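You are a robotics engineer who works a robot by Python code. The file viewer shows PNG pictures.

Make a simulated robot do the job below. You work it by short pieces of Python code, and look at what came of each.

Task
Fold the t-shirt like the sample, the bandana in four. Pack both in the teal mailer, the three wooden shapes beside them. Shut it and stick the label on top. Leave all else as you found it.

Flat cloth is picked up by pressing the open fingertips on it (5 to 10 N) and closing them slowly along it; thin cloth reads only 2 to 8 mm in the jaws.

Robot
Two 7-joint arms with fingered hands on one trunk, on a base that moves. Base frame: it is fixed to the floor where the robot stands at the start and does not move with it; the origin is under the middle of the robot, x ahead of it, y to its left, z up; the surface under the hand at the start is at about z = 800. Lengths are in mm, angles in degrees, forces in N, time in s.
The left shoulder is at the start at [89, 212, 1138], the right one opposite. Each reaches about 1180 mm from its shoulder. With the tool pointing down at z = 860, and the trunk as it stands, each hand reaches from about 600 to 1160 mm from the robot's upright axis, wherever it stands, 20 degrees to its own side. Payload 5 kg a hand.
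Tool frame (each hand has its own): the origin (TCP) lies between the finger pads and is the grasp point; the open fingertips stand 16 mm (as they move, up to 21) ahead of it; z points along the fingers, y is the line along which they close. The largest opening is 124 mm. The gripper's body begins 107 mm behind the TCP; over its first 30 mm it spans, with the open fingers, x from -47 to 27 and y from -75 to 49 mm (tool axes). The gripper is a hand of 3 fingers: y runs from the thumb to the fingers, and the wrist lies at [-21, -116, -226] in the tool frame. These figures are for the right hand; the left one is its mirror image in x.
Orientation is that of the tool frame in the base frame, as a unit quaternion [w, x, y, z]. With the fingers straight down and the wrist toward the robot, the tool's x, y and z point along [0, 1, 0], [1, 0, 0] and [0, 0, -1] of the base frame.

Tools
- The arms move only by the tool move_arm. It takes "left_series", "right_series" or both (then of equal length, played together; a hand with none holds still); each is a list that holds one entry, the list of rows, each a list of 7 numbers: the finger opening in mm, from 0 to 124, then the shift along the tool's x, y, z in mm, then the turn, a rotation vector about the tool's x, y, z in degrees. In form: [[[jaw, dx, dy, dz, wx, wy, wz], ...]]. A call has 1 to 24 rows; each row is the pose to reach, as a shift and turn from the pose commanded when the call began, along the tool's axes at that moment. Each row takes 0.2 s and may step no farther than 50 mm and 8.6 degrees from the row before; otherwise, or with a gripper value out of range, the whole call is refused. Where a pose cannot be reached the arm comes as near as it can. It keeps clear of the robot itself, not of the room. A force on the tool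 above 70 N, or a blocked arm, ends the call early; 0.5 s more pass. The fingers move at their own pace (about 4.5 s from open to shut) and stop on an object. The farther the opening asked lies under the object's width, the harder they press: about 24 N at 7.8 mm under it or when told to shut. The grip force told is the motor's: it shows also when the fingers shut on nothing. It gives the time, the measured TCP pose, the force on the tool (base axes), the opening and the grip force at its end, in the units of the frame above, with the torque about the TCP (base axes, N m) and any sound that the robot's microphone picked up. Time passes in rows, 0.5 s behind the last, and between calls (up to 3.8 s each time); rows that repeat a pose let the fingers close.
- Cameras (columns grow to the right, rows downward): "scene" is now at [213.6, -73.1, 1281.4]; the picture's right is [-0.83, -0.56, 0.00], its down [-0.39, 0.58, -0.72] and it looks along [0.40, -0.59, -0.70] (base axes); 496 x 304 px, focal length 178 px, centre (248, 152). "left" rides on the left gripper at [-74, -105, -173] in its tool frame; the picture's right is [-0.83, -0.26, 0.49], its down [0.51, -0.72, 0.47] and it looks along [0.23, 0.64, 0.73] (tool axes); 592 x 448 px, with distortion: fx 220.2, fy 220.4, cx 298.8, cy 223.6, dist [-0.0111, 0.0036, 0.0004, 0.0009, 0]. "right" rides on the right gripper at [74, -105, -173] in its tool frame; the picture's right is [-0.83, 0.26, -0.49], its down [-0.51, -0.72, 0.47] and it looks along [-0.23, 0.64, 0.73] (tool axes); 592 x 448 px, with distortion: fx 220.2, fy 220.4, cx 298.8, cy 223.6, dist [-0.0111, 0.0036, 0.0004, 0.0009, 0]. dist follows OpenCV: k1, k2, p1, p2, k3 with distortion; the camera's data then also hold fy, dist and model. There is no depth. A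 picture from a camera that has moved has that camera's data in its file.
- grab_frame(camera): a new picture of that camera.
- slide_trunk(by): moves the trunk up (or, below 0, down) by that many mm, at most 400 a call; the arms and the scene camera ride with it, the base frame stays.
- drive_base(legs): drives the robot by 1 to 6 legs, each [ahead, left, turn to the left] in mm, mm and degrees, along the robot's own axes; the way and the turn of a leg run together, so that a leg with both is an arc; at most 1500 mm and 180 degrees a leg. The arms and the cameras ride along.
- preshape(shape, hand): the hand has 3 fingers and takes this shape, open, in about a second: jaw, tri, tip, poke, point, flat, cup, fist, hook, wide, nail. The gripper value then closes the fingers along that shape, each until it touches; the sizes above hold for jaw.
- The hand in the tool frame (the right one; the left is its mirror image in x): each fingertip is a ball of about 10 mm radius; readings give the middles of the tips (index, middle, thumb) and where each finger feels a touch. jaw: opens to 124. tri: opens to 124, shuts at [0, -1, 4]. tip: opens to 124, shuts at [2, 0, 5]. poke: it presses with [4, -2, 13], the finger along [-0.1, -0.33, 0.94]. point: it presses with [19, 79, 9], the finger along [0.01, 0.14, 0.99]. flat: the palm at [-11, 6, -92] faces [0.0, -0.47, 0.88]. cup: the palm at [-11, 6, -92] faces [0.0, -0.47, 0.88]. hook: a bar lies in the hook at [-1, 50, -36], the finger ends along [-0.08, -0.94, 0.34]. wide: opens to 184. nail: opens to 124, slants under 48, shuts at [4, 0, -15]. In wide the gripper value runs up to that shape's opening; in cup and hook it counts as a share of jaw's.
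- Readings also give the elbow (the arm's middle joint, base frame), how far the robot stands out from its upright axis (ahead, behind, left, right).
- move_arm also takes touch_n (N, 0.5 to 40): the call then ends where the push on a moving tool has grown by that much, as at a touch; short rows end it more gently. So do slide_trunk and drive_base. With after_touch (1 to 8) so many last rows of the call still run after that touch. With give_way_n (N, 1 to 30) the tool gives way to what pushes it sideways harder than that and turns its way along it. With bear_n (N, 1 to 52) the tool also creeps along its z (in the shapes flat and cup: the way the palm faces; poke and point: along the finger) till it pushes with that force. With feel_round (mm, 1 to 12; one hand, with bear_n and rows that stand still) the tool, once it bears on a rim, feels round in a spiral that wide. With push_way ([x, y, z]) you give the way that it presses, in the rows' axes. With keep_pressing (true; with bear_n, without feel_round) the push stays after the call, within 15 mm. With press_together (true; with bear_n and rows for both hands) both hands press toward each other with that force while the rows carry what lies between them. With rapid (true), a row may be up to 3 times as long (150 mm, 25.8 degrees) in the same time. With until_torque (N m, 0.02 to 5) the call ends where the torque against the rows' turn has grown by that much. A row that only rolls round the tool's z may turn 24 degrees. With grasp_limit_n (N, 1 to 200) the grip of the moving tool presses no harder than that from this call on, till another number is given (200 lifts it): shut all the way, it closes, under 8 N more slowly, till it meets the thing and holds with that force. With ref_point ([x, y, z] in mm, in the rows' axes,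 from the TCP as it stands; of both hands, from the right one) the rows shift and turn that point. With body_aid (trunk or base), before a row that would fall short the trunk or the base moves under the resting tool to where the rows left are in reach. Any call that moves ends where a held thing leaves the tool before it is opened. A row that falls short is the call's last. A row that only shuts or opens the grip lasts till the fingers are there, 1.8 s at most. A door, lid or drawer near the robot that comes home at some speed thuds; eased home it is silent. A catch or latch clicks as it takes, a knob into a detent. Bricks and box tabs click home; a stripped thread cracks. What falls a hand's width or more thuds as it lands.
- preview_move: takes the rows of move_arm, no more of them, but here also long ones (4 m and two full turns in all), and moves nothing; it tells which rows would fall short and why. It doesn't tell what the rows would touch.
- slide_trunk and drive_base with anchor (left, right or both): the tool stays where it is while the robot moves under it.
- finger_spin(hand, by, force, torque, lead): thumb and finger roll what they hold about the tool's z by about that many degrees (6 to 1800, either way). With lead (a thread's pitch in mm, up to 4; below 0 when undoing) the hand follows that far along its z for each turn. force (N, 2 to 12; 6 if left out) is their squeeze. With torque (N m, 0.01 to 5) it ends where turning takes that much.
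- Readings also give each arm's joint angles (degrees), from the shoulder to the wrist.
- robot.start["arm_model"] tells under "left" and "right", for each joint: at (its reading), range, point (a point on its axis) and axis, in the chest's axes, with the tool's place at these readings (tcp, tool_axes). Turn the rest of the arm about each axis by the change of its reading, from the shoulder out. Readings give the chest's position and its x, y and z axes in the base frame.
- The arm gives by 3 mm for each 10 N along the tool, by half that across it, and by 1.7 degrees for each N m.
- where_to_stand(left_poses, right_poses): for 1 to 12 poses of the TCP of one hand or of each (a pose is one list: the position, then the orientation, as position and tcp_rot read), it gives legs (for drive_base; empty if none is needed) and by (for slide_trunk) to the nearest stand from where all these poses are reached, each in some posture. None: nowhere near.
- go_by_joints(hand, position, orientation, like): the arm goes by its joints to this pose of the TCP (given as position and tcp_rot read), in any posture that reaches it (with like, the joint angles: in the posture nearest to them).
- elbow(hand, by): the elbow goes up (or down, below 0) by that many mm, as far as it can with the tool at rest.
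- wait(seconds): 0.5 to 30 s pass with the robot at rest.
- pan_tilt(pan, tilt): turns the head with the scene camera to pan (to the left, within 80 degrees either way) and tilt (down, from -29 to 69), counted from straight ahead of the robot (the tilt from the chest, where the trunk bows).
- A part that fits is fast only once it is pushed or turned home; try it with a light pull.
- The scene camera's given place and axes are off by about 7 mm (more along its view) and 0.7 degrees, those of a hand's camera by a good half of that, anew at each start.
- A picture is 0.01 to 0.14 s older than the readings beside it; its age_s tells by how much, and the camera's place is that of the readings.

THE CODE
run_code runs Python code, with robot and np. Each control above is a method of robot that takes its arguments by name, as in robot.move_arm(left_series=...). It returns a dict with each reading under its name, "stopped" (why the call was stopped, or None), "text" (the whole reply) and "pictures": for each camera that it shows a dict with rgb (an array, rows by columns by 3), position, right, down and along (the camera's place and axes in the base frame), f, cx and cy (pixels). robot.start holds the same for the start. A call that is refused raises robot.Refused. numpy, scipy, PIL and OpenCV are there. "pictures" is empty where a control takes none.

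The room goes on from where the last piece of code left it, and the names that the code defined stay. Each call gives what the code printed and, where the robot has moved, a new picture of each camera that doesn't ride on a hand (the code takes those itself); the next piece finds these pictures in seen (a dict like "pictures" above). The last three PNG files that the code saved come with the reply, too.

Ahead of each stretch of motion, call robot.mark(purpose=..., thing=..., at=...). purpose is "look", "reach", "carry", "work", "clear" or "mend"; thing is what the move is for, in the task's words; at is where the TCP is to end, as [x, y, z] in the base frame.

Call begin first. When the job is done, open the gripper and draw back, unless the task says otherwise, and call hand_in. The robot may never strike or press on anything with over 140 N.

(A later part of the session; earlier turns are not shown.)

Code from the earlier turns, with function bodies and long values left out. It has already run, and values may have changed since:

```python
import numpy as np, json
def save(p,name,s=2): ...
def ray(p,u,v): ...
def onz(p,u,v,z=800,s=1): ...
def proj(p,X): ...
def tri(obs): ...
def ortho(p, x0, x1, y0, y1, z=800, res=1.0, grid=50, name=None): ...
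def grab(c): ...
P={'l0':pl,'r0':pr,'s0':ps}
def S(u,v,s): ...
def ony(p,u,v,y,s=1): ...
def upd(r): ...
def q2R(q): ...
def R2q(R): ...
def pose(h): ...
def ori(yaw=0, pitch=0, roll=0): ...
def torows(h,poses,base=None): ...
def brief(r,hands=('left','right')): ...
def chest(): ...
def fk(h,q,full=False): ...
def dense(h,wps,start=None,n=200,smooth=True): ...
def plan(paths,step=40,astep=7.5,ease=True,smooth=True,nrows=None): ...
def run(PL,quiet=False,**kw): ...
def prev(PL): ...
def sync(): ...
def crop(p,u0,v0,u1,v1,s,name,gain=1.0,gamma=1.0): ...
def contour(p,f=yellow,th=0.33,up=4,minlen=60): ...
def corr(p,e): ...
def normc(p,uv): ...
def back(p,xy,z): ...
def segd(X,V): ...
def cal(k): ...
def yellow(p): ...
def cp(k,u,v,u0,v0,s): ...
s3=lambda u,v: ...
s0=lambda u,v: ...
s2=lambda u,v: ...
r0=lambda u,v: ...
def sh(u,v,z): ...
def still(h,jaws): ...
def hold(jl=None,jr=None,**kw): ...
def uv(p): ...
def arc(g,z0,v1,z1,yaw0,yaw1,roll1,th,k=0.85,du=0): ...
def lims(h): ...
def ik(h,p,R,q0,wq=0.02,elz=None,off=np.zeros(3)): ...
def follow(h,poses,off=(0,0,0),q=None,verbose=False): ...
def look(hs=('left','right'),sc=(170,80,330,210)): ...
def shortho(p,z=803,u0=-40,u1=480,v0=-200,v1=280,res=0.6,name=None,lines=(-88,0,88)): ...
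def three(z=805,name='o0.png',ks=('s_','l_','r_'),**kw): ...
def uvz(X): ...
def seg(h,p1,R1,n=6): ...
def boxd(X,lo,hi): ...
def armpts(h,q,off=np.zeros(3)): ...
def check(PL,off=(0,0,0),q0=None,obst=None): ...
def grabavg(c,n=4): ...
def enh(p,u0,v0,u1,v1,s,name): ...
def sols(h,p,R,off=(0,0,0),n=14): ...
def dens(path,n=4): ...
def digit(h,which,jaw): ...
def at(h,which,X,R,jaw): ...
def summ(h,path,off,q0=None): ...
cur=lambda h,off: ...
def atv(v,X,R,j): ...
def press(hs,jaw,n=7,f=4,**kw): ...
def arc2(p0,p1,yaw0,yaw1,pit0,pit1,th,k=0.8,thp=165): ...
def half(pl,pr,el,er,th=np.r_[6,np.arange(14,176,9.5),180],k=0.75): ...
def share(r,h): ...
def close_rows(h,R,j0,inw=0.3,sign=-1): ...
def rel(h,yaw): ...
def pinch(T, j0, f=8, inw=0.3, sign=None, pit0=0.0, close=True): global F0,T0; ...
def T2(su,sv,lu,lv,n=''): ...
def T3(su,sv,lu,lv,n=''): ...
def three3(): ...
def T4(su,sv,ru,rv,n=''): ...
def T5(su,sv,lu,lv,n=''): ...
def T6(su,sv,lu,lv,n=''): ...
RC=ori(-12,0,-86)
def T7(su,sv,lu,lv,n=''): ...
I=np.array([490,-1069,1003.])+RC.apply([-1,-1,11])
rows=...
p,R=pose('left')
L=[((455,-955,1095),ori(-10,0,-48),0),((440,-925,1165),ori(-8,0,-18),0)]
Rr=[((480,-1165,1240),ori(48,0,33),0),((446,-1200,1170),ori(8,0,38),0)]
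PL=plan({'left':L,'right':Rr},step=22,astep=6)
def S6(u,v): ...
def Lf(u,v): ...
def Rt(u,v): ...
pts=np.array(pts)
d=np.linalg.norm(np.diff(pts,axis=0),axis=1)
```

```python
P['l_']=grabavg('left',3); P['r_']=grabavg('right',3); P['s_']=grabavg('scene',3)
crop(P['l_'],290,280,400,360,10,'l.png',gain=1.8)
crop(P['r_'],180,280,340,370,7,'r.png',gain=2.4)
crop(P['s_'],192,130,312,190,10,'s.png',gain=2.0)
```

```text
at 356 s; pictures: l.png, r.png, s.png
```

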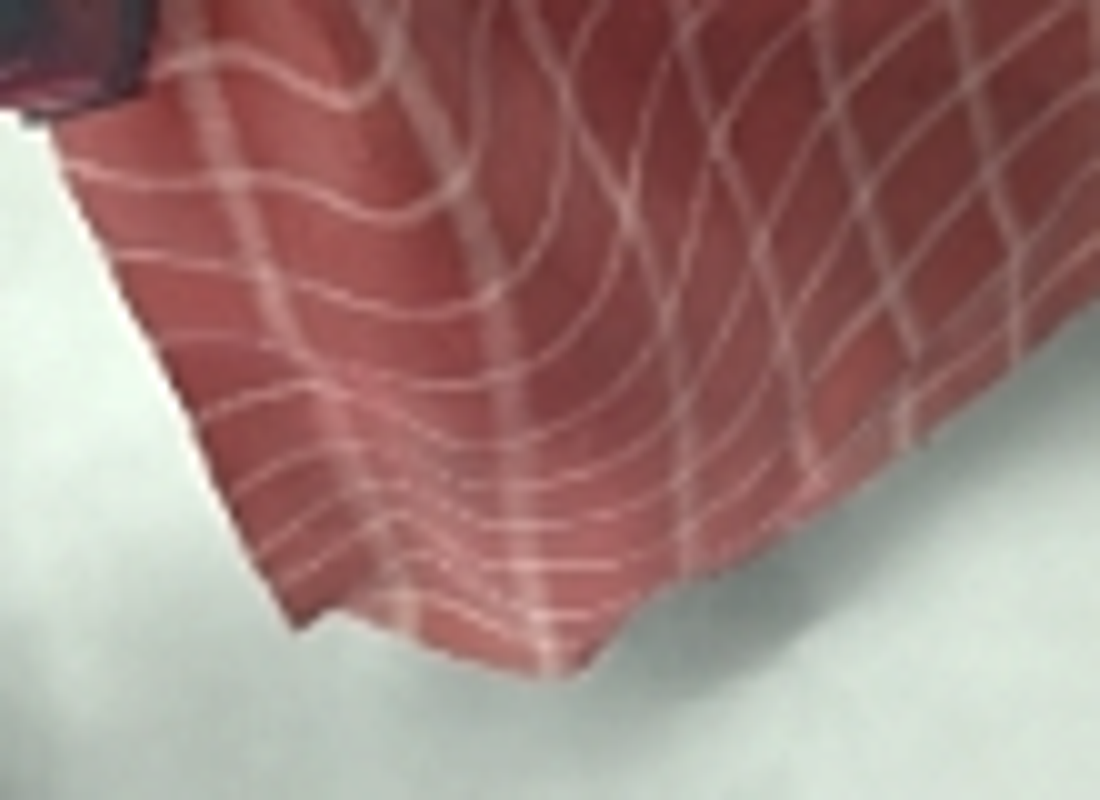

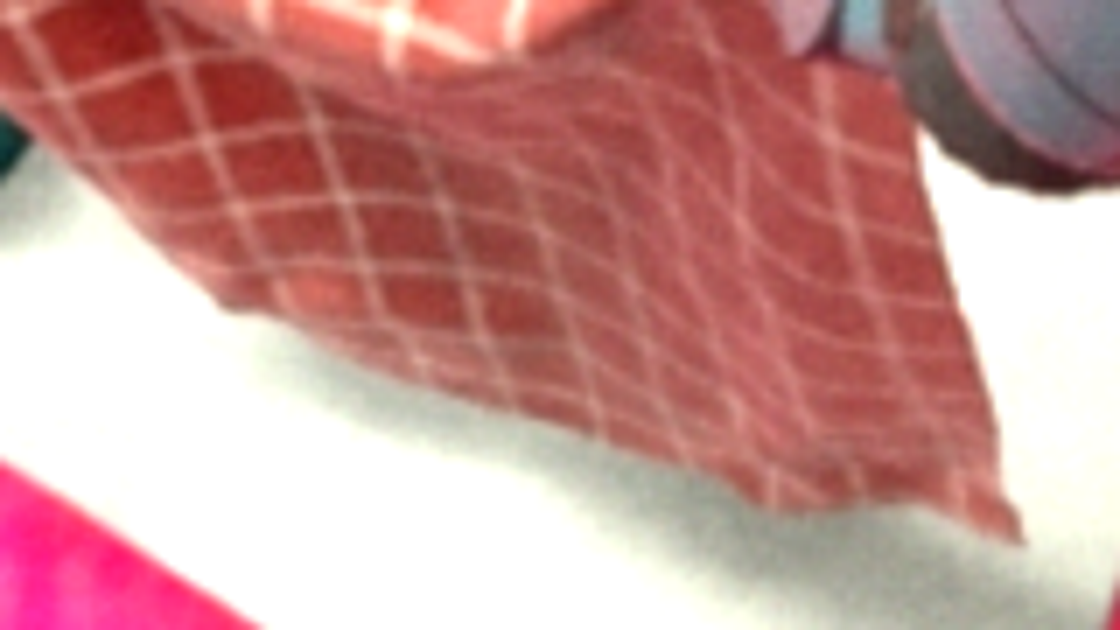

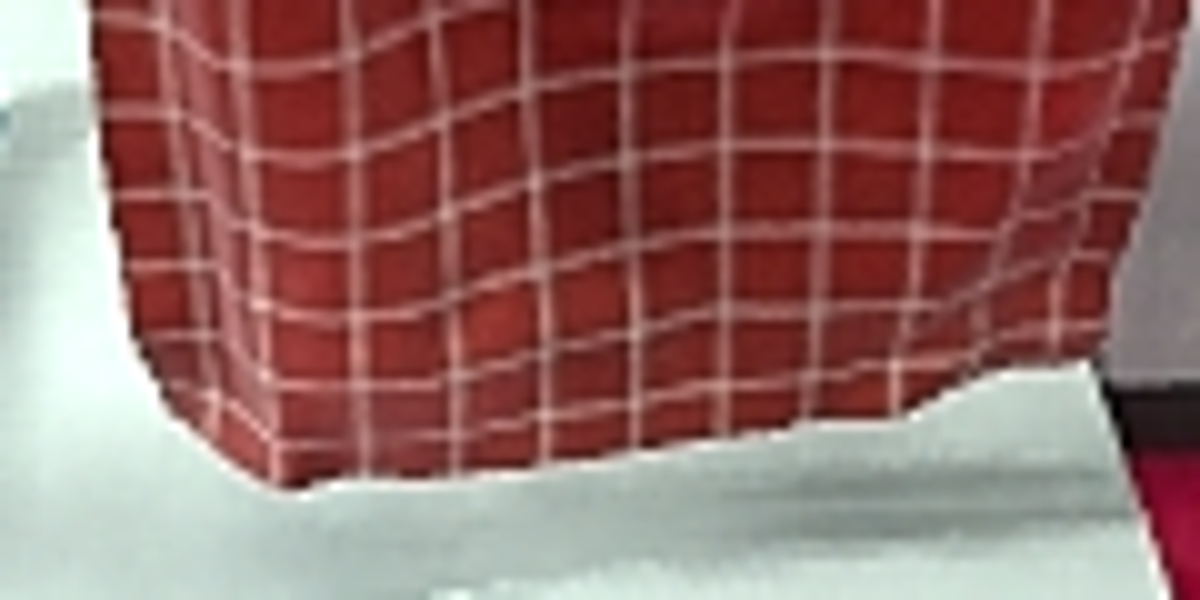

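```python
robot.mark(purpose='work',thing='bandana',at=[570,-905,985])
yl,yr=-905,-1191
L=[((392,yl,1150),ori(-8,0,-8),0)]
Rr=[((398,yr,1155),ori(8,0,40),0)]
PL=plan({'left':L,'right':Rr},step=20,astep=6)
if check(PL): r=run(PL)
L=[((415,yl,1120),ori(-8,0,-8),0),((490,yl,1050),ori(-8,-4,-8),0),((572,yl,985),ori(-8,-4,-8),0)]
Rr=[((421,yr,1125),ori(8,0,40),0),((496,yr,1055),ori(8,-4,40),0),((578,yr,990),ori(8,-4,40),0)]
PL=plan({'left':L,'right':Rr},step=22,astep=6)
if check(PL): 
    r=run(PL)
    look(sc=(180,80,340,220))
```

```text
left ik err 0.0 margin 15.7 table (318, 3, 0) {'lid': (187, 13, 0), 'box': (261, 3, 0), 'wingL': (362, 4, 0), 'wingR': (207, 13, 0), 'post': (884, 10, 3)} q [131.08  51.3  -63.69 128.28  81.45 -92.41  70.14] elbow [ 200.67 -438.95 1194.54]
right ik err 0.0 margin 17.8 table (395, 13, 3) {'lid': (452, 13, 0), 'box': (532, 13, 3), 'wingL': (809, 13, 0), 'wingR': (386, 13, 0), 'post': (148, 3, 3)} q [137.88  77.41 -80.56 126.21 103.64 -54.53  58.22] elbow [   18.81 -1675.5   1177.02]
t 357.7 stopped: None
  left [390.0, -905.2, 1150.9] F [-0.1, -0.1, -0.1] open 0.0 grip 23.6 J [131.3, 51.6, -64.0, 128.6, 81.5, -92.0, 70.3] elb [197.8, -438.0, 1197.0]
  right [397.3, -1190.4, 1155.7] F [-0.1, 0.9, 1.0] open 0.0 grip 23.8 J [137.1, 77.3, -79.7, 126.3, 103.3, -54.7, 58.6] elb [19.0, -1675.9, 1177.0]
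  > left joints allow a turn about the tool's z of: [230.0, -110.0]
  > right joints allow a turn about the tool's z of: [140.0, -210.0]
  > stops so far: 1
left ik err 0.0 margin 15.9 table (244, 3, 12) {'lid': (63, 13, 12), 'box': (177, 13, 12), 'wingL': (284, 4, 12), 'wingR': (24, 13, 12), 'post': (864, 11, 8)} q [118.29  45.06 -73.89 107.19  67.68 -77.41  56.28] elbow [ 242.65 -478.29 1114.19]
right ik err 0.0 margin 18.2 table (228, 13, 12) {'lid': (409, 13, 12), 'box': (452, 13, 12), 'wingL': (773, 13, 12), 'wingR': (320, 13, 12), 'post': (139, 3, 9)} q [123.33  62.49 -87.39 102.69 101.56 -44.07  43.01] elbow [  137.81 -1624.11  1138.33]
t 362.0 stopped: None
  left [571.3, -905.6, 985.4] F [-0.2, -0.5, 0.1] open 0.0 grip 23.8 J [118.3, 45.0, -73.4, 107.3, 67.7, -77.7, 56.1] elb [243.0, -479.0, 1112.0]
  right [577.1, -1190.9, 990.4] F [0.0, 0.9, 1.2] open 0.0 grip 23.5 J [124.6, 62.6, -88.6, 102.9, 101.9, -43.7, 43.0] elb [137.0, -1625.0, 1140.8]
  > left joints allow a turn about the tool's z of: [200.0, -150.0]
  > right joints allow a turn about the tool's z of: [170.0, -180.0]
  > stops so far: 1
at 362 s; pictures: scene, l.png, r.png, s.png
```

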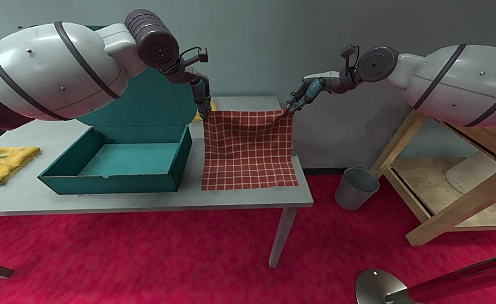

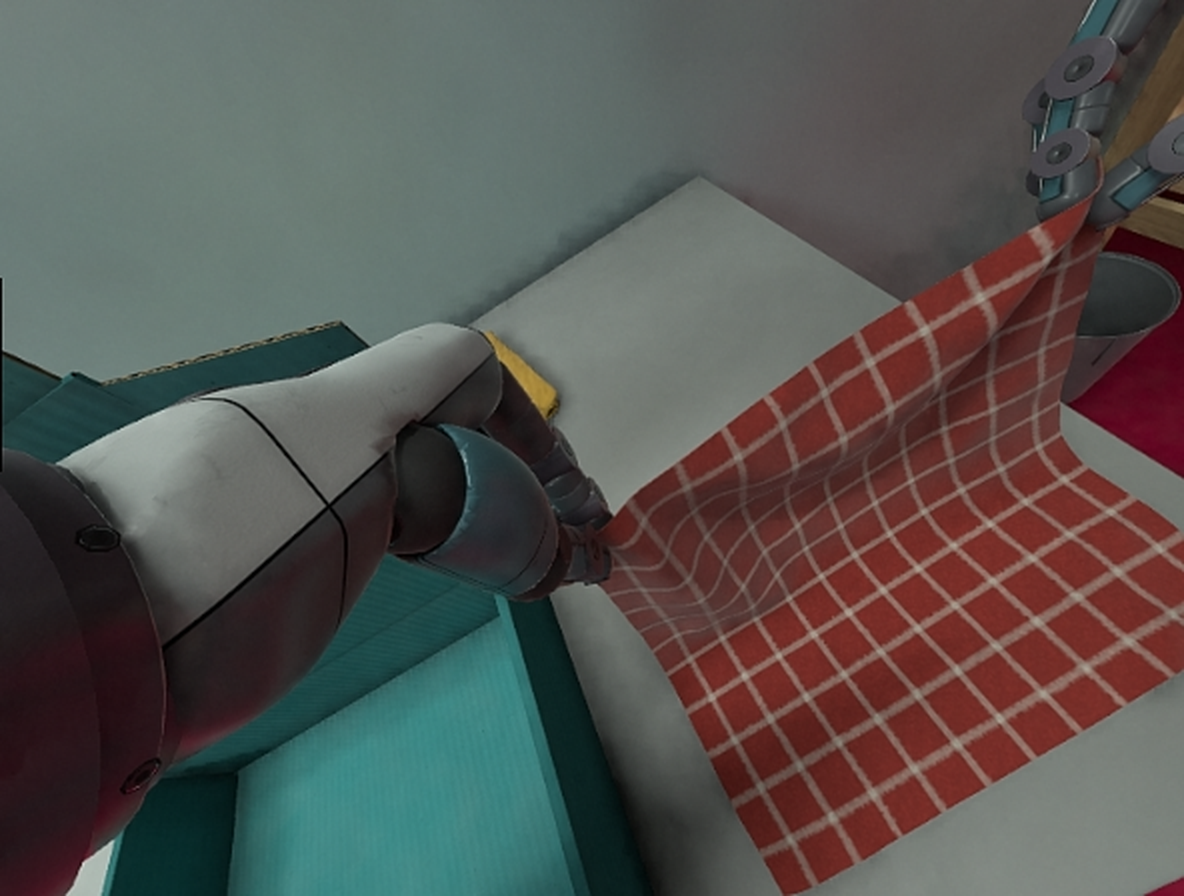

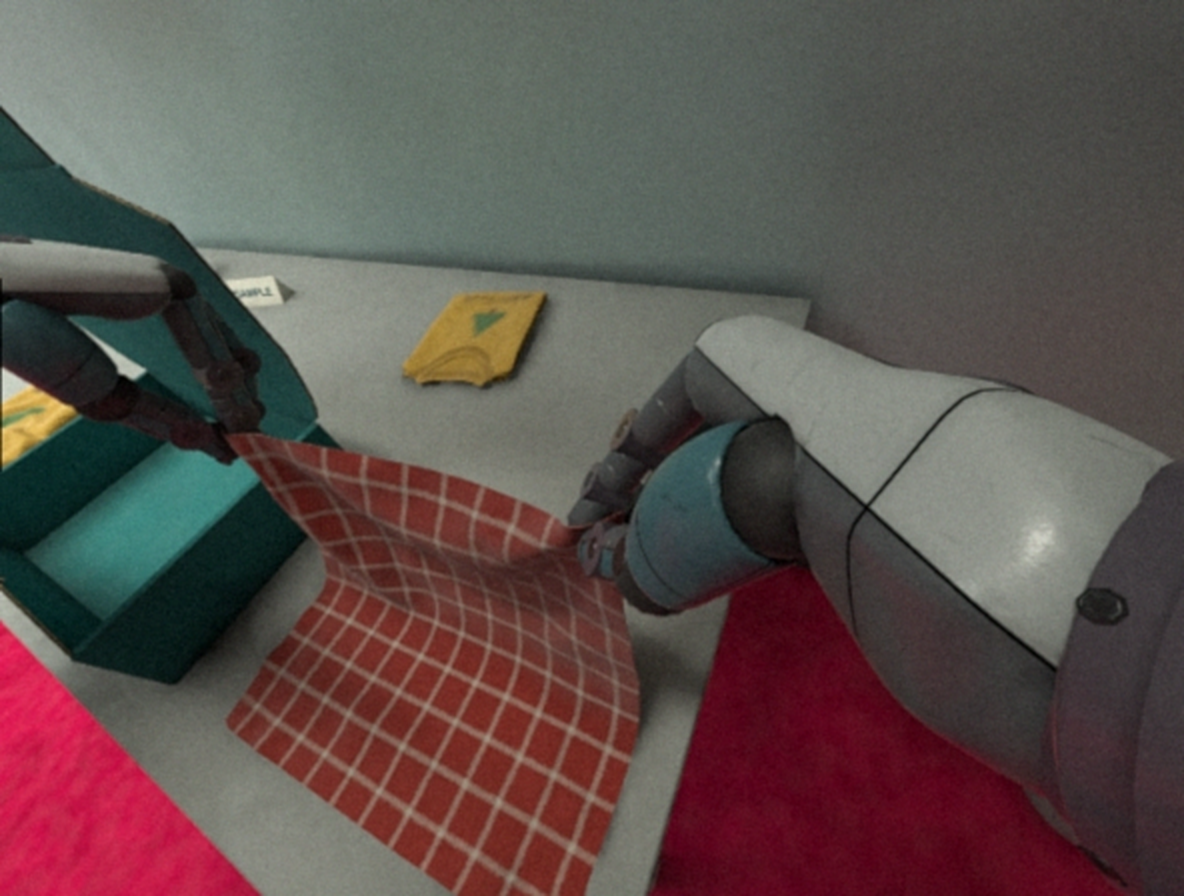

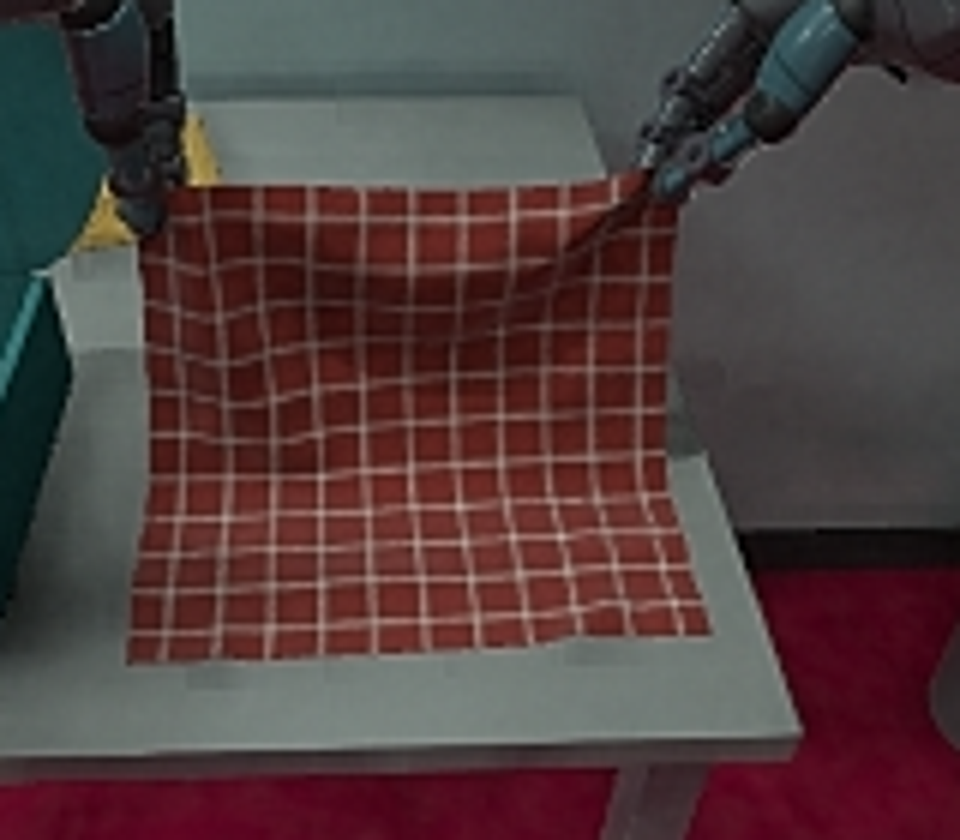

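```python
def S6(u,v): return cp('s_',u,v,180,80,6)
def oz(c,z=803): return onz(c[0],c[1],c[2],z)
print('BL scene',oz(S6(128,665)),'left',oz(Lf(783,895)),'right',oz(Rt(227,721)))
print('BR scene',oz(S6(712,635)))
print('right edge pts (right cam)',oz(Rt(590,895)),oz(Rt(612,830)),oz(Rt(628,770)),'front edge',oz(Rt(447,893)),oz(Rt(330,803)))
print('front edge left cam',oz(Lf(1184,675)),oz(Lf(1000,780)),'left edge',oz(Lf(735,805)),oz(Lf(690,712)))
print('held corner edges', tri([S6(650,170),Lf(1100,190)]), tri([S6(165,190),Lf(612,520)]),tri([S6(138,235),Lf(600,587)]),tri([S6(680,205),Lf(1113,232)]))
print(pose('left')[0],pose('right')[0])
```

```text
BL scene [ 396.79 -882.07  803.  ] left [ 400.82 -879.04  803.  ] right [ 408.1  -883.28  803.  ]
BR scene [  394.36 -1209.01   803.  ]
right edge pts (right cam) [  437.86 -1210.99   803.  ] [  471.19 -1212.57   803.  ] [  504.95 -1211.41   803.  ] front edge [  401.68 -1125.72   803.  ] [  404.08 -1014.77   803.  ]
front edge left cam [  396.38 -1138.75   803.  ] [  396.84 -1021.61   803.  ] left edge [ 446.99 -878.07  803.  ] [ 504.78 -879.87  803.  ]
held corner edges (array([  576.01, -1186.59,   996.99]), [0.8098777588953104, 0.8098777588956633]) (array([ 567.71, -917.73,  997.84]), [2.9005093051194177, 2.9005093051196194]) (array([ 551.  , -898.72,  980.29]), [0.5291553840410134, 0.5291553840406786]) (array([  569.45, -1203.78,   973.16]), [3.7786360102847265, 3.778636010284546])
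[ 571.3 -905.6  985.4] [  577.1 -1190.9   990.4]
at 362 s; pictures: none, as the robot has not moved
```

```python
robot.mark(purpose='work',thing='bandana',at=[411,-893,828])
xs=[(535,955,5),(475,908,18),(430,858,28),(413,834,32)]
L=[((x,y,z),ori(-8,p,-5),0) for (x,z,p),y in zip(xs,(-900,-896,-894,-893))]
Rr=[((x+3,y,z+4),ori(8,p,ro),0) for (x,z,p),y,ro in zip(xs,(-1192,-1193,-1194,-1194),(40,38,35,33))]
PL=plan({'left':L,'right':Rr},step=20,astep=6)
if check(PL): 
    r=run(PL)
    look(sc=(180,120,340,220))
```

```text
left ik err 0.0 margin 1.8 table (90, 12, 12) {'lid': (69, 13, 0), 'box': (54, 13, 12), 'wingL': (289, 4, 0), 'wingR': (34, 13, 0), 'post': (806, 11, 9)} q [ 89.37  60.86 -83.54 142.21  -7.01 -69.23  87.95] elbow [ 101.22 -392.47  990.26]
right ik err 0.0 margin 12.0 table (80, 12, 12) {'lid': (411, 13, 0), 'box': (423, 13, 12), 'wingL': (775, 13, 0), 'wingR': (321, 13, 0), 'post': (28, 3, 12)} q [ 62.91  79.05 -56.7  131.99 -18.42 -17.69 115.51] elbow [  -38.69 -1680.92  1040.39]
t 365.3 stopped: None
  left [411.6, -893.1, 834.8] F [0.1, -1.4, -0.1] open 0.0 grip 23.9 J [89.4, 60.8, -83.9, 142.2, -7.1, -69.3, 88.2] elb [101.1, -393.0, 992.9]
  right [415.1, -1193.6, 839.2] F [0.0, 0.7, 1.1] open 0.0 grip 23.3 J [68.5, 79.6, -63.1, 132.1, -21.4, -18.5, 119.1] elb [-34.0, -1682.0, 1049.8]
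  > left joints allow a turn about the tool's z of: [80.0, -50.0]
  > right joints allow a turn about the tool's z of: [130.0, -310.0]
  > stops so far: 1
at 368 s; pictures: scene, l.png, r.png, s.png
```

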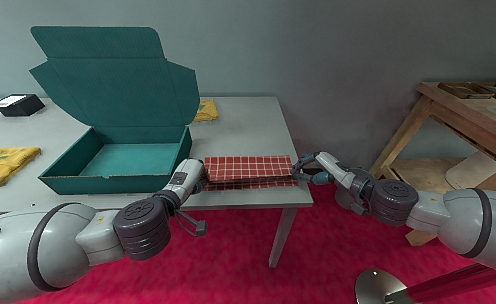

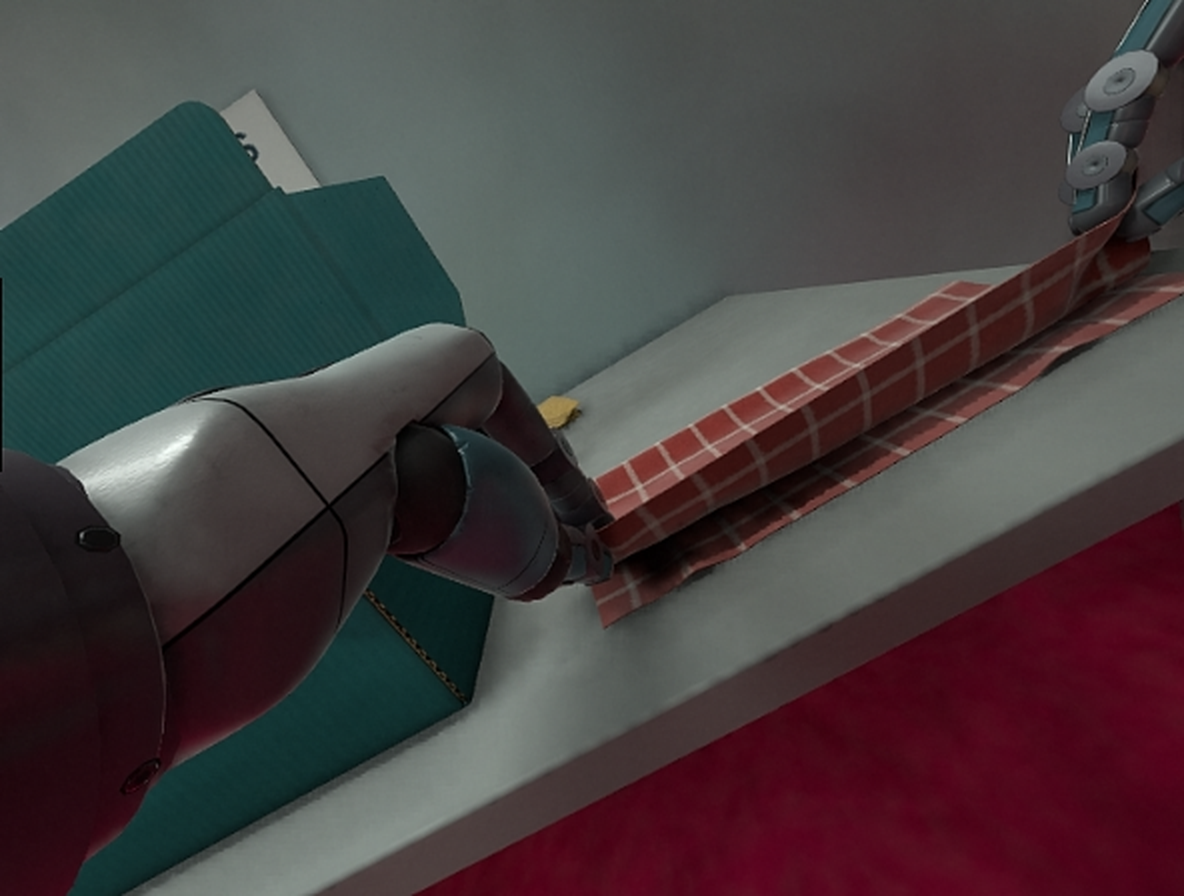

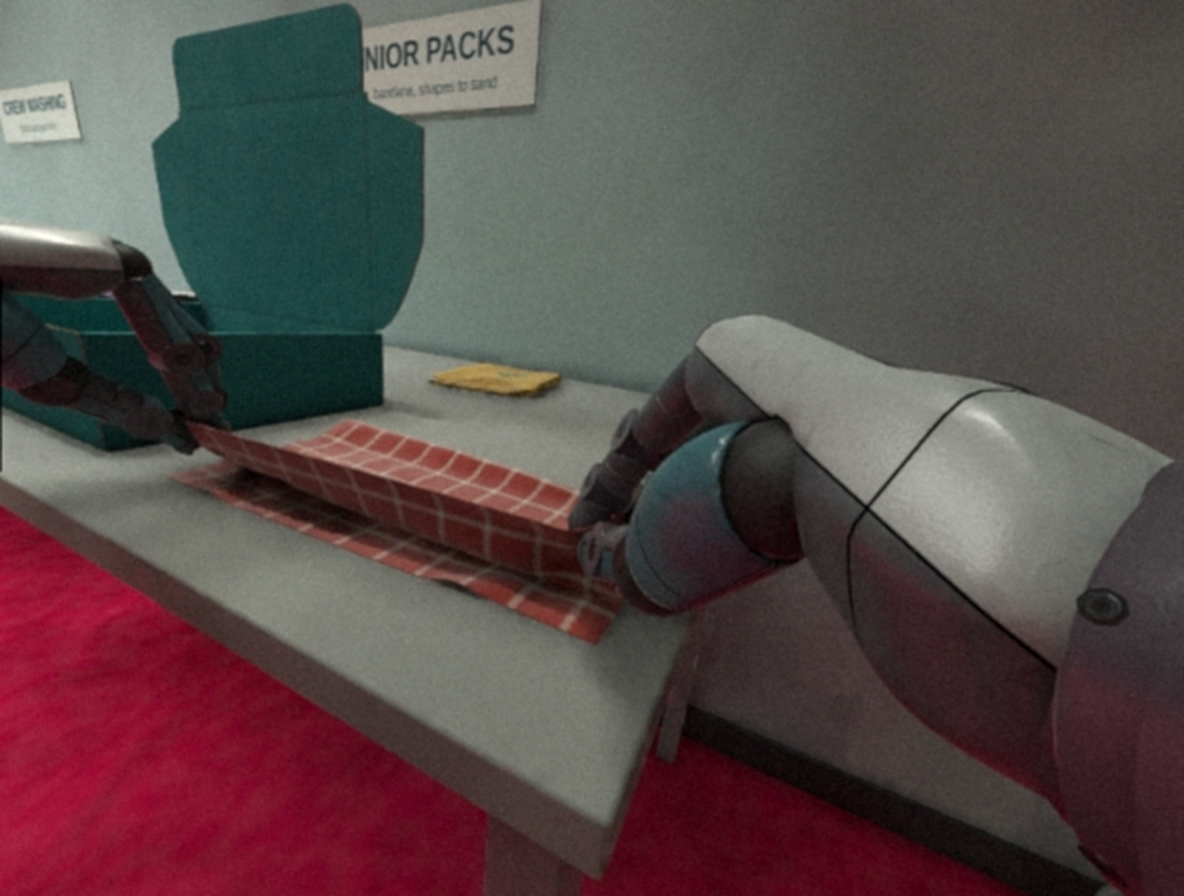

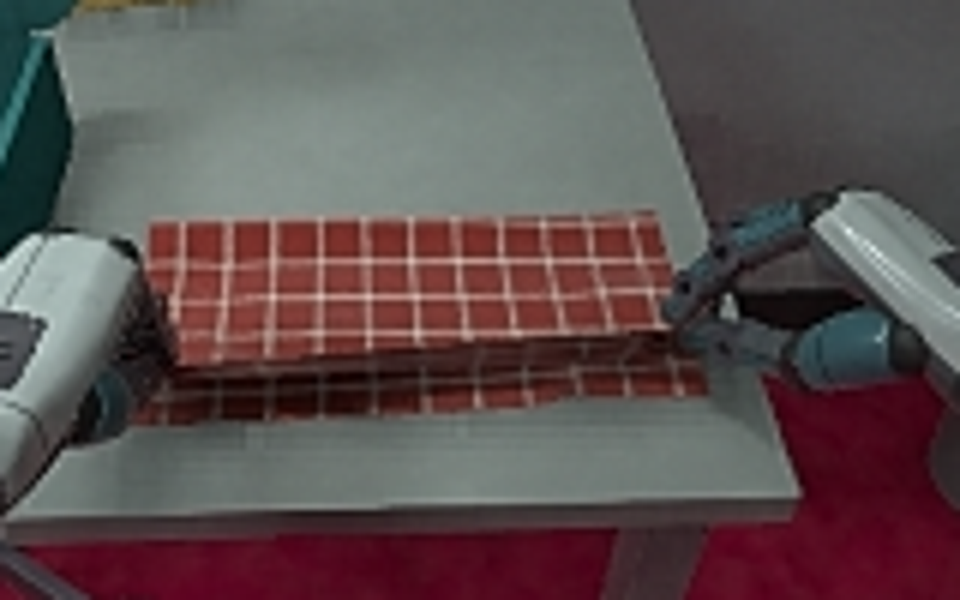

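```python
def S6(u,v): return cp('s_',u,v,180,120,6)
print('crease L',tri([S6(148,225),Rt(347,421)]),'crease R',tri([S6(655,211),Lf(955,281)]))
print('bottom corners',oz(Lf(605,628)),oz(Rt(171,477)),oz(Rt(596,644)),oz(S6(710,395)))
for a,b in [((1080,238),(545,526)),((1030,265),(487,507)),((970,302),(420,488)),((915,335),(372,473)),((860,366),(325,461)),((805,400),(283,449))]:
    print(tri([Lf(*a),Rt(*b)]))
crop(P['l_'],280,90,592,330,4,'l.png',gain=1.8)
crop(P['r_'],70,190,330,335,5,'r.png',gain=2.0)
```

```text
crease L (array([ 542.29, -879.19,  815.85]), [0.8078880736301153, 0.807888073630107]) crease R (array([  541.71, -1214.54,   805.43]), [2.889274531401505, 2.889274531401518])
bottom corners [ 390.4  -879.47  803.  ] [ 396.11 -885.15  803.  ] [  392.32 -1206.94   803.  ] [  395.35 -1208.73   803.  ]
(array([  414.06, -1166.55,   840.92]), [0.6734753849382793, 0.6734753849382136])
(array([  409.71, -1135.33,   844.12]), [0.4730753196777876, 0.47307531967775573])
(array([  403.68, -1097.8 ,   846.53]), [0.0522356770138165, 0.05223567701391198])
(array([  401.14, -1067.27,   847.84]), [0.3954112076330837, 0.39541120763318655])
(array([  397.39, -1037.23,   849.44]), [0.1902129266362503, 0.19021292663652917])
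(array([  394.4 , -1007.75,   850.41]), [0.11525800980409384, 0.11525800980392872])
at 368 s; pictures: l.png, r.png
```

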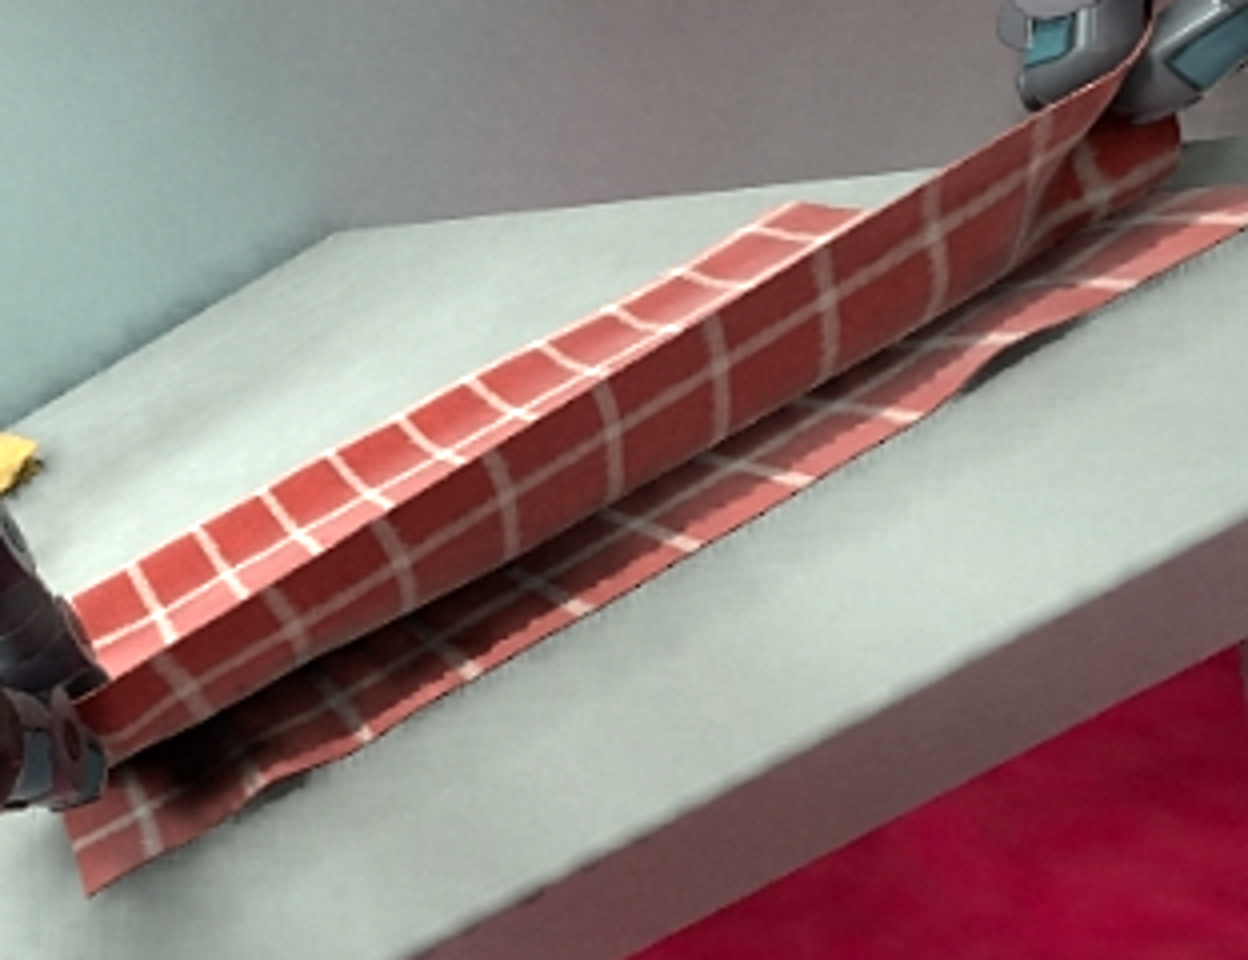

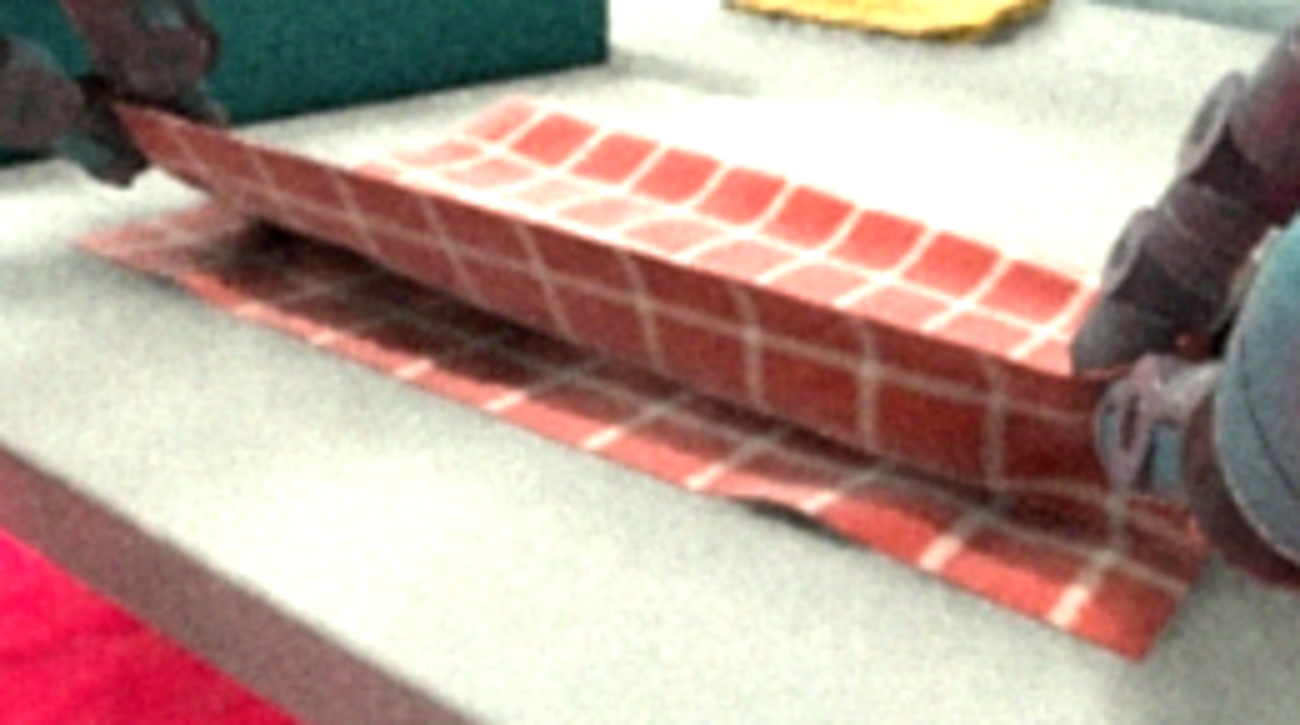

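```python
P['s_']=grabavg('scene',4)
crop(P['s_'],195,148,305,198,11,'s.png',gain=1.5)
im=ortho(cal('s_'),360,580,-1240,-850,z=810,res=0.35,grid=20,name='o.png')
```

```text
at 374 s; pictures: s.png, o.png
```

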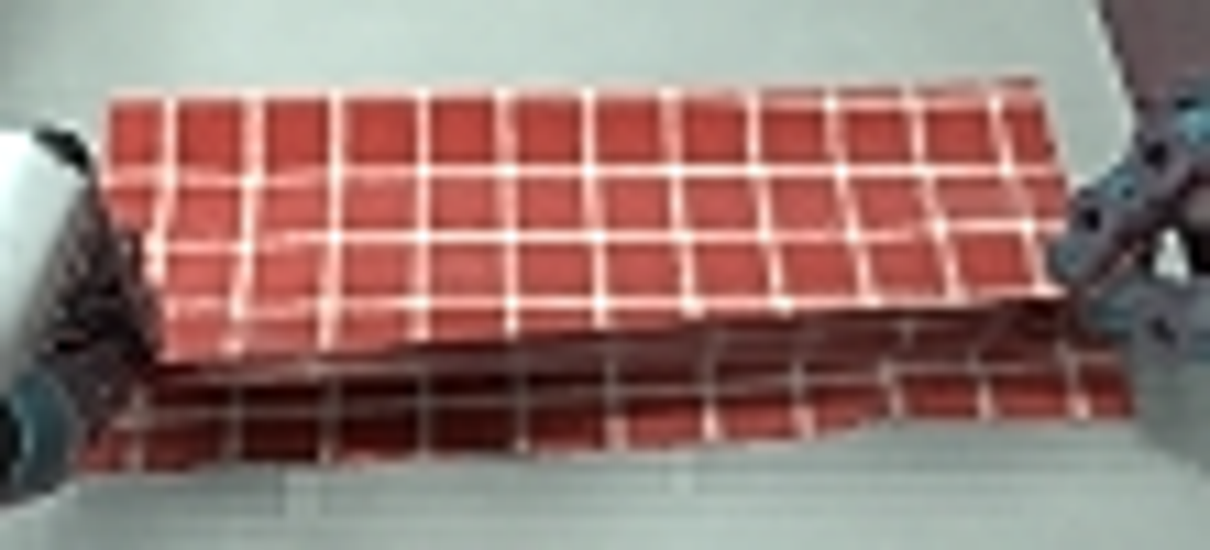

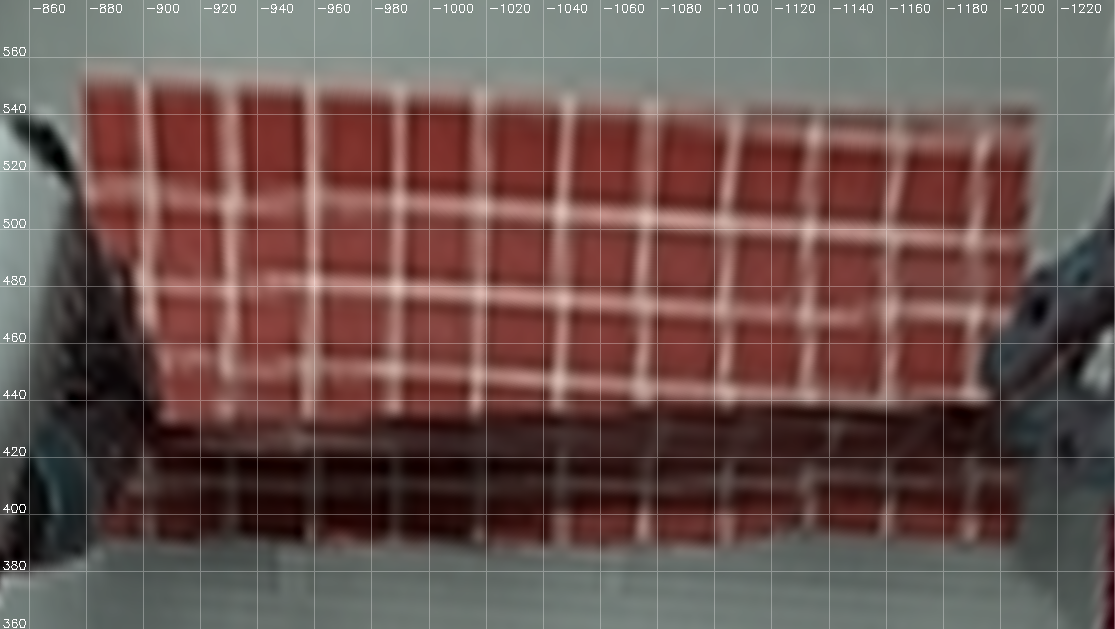

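```python
robot.mark(purpose='mend',thing='bandana',at=[433,-893,832])
up=[(455,880,26),(528,938,16)]
dn=[(500,908,20),(453,858,30),(433,831,38)]
for seq in (up,dn):
    L=[((x,-893,z),ori(-8,p,-5),0) for (x,z,p) in seq]
    Rr=[((x+11,-1195,z+4),ori(8,p,31),0) for (x,z,p) in seq]
    PL=plan({'left':L,'right':Rr},step=20,astep=6)
    if not check(PL): break
    r=run(PL)
    if r['stopped']: break
P['s_']=grabavg('scene',3); P['l_']=grab('left'); P['r_']=grab('right')
im=ortho(cal('s_'),360,600,-1240,-850,z=806,res=0.35,grid=20,name='o.png')
crop(P['l_'],280,90,592,330,4,'l.png',gain=1.8)
crop(P['r_'],70,190,330,335,5,'r.png',gain=2.0)
```

```text
left ik err 0.0 margin 2.3 table (98, 12, 0) {'lid': (117, 13, 9), 'box': (56, 13, 0), 'wingL': (345, 5, 9), 'wingR': (102, 13, 9), 'post': (807, 11, 0)} q [109.88  54.04 -76.51 126.06  38.49 -69.04  69.93] elbow [ 182.93 -426.25 1072.87]
right ik err 0.0 margin 12.4 table (88, 12, 0) {'lid': (417, 13, 9), 'box': (423, 13, 0), 'wingL': (777, 13, 9), 'wingR': (331, 13, 9), 'post': (37, 3, 0)} q [114.53  70.4  -86.27 118.36  63.18 -29.02  59.97] elbow [   77.05 -1655.48  1109.87]
t 377.7 stopped: None
  left [527.0, -893.5, 939.4] F [-0.1, -1.8, -0.3] open 0.0 grip 23.2 J [110.9, 54.2, -77.5, 126.2, 38.8, -68.7, 70.5] elb [183.1, -425.0, 1077.1]
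  right [537.7, -1194.8, 942.7] F [-0.3, 2.1, 1.0] open 0.0 grip 24.5 J [115.0, 70.5, -86.7, 118.5, 63.4, -28.9, 59.8] elb [77.3, -1656.1, 1111.0]
  > left joints allow a turn about the tool's z of: [230.0, -100.0]
  > right joints allow a turn about the tool's z of: [130.0, -10.0]
  > stops so far: 1
left ik err 0.0 margin 4.7 table (76, 12, 8) {'lid': (124, 13, 0), 'box': (49, 12, 7), 'wingL': (350, 5, 0), 'wingR': (110, 13, 0), 'post': (808, 11, 6)} q [ 87.21  60.37 -84.59 139.3  -16.94 -66.62  91.57] elbow [  97.7  -395.29  981.8 ]
right ik err 0.0 margin 15.1 table (71, 12, 8) {'lid': (419, 13, 0), 'box': (423, 13, 6), 'wingL': (778, 13, 0), 'wingR': (333, 13, 0), 'post': (14, 3, 8)} q [ 56.2   74.6  -49.81 128.73 -29.02 -18.03 118.6 ] elbow [  -34.89 -1671.34  1004.89]
t 380.6 stopped: None
  left [432.4, -893.3, 832.0] F [0.1, -2.0, -0.3] open 0.0 grip 24.3 J [87.1, 60.2, -84.2, 139.6, -16.8, -67.1, 91.1] elb [99.1, -396.2, 980.1]
  right [443.4, -1194.5, 835.0] F [-0.1, 1.4, 1.3] open 0.0 grip 24.0 J [67.2, 76.6, -62.3, 129.1, -35.9, -20.3, 127.4] elb [-22.0, -1674.9, 1028.0]
  > left joints allow a turn about the tool's z of: [90.0, -60.0]
  > right joints allow a turn about the tool's z of: [140.0, -10.0]
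  > stops so far: 1
at 381 s; pictures: scene, o.png, l.png, r.png
```

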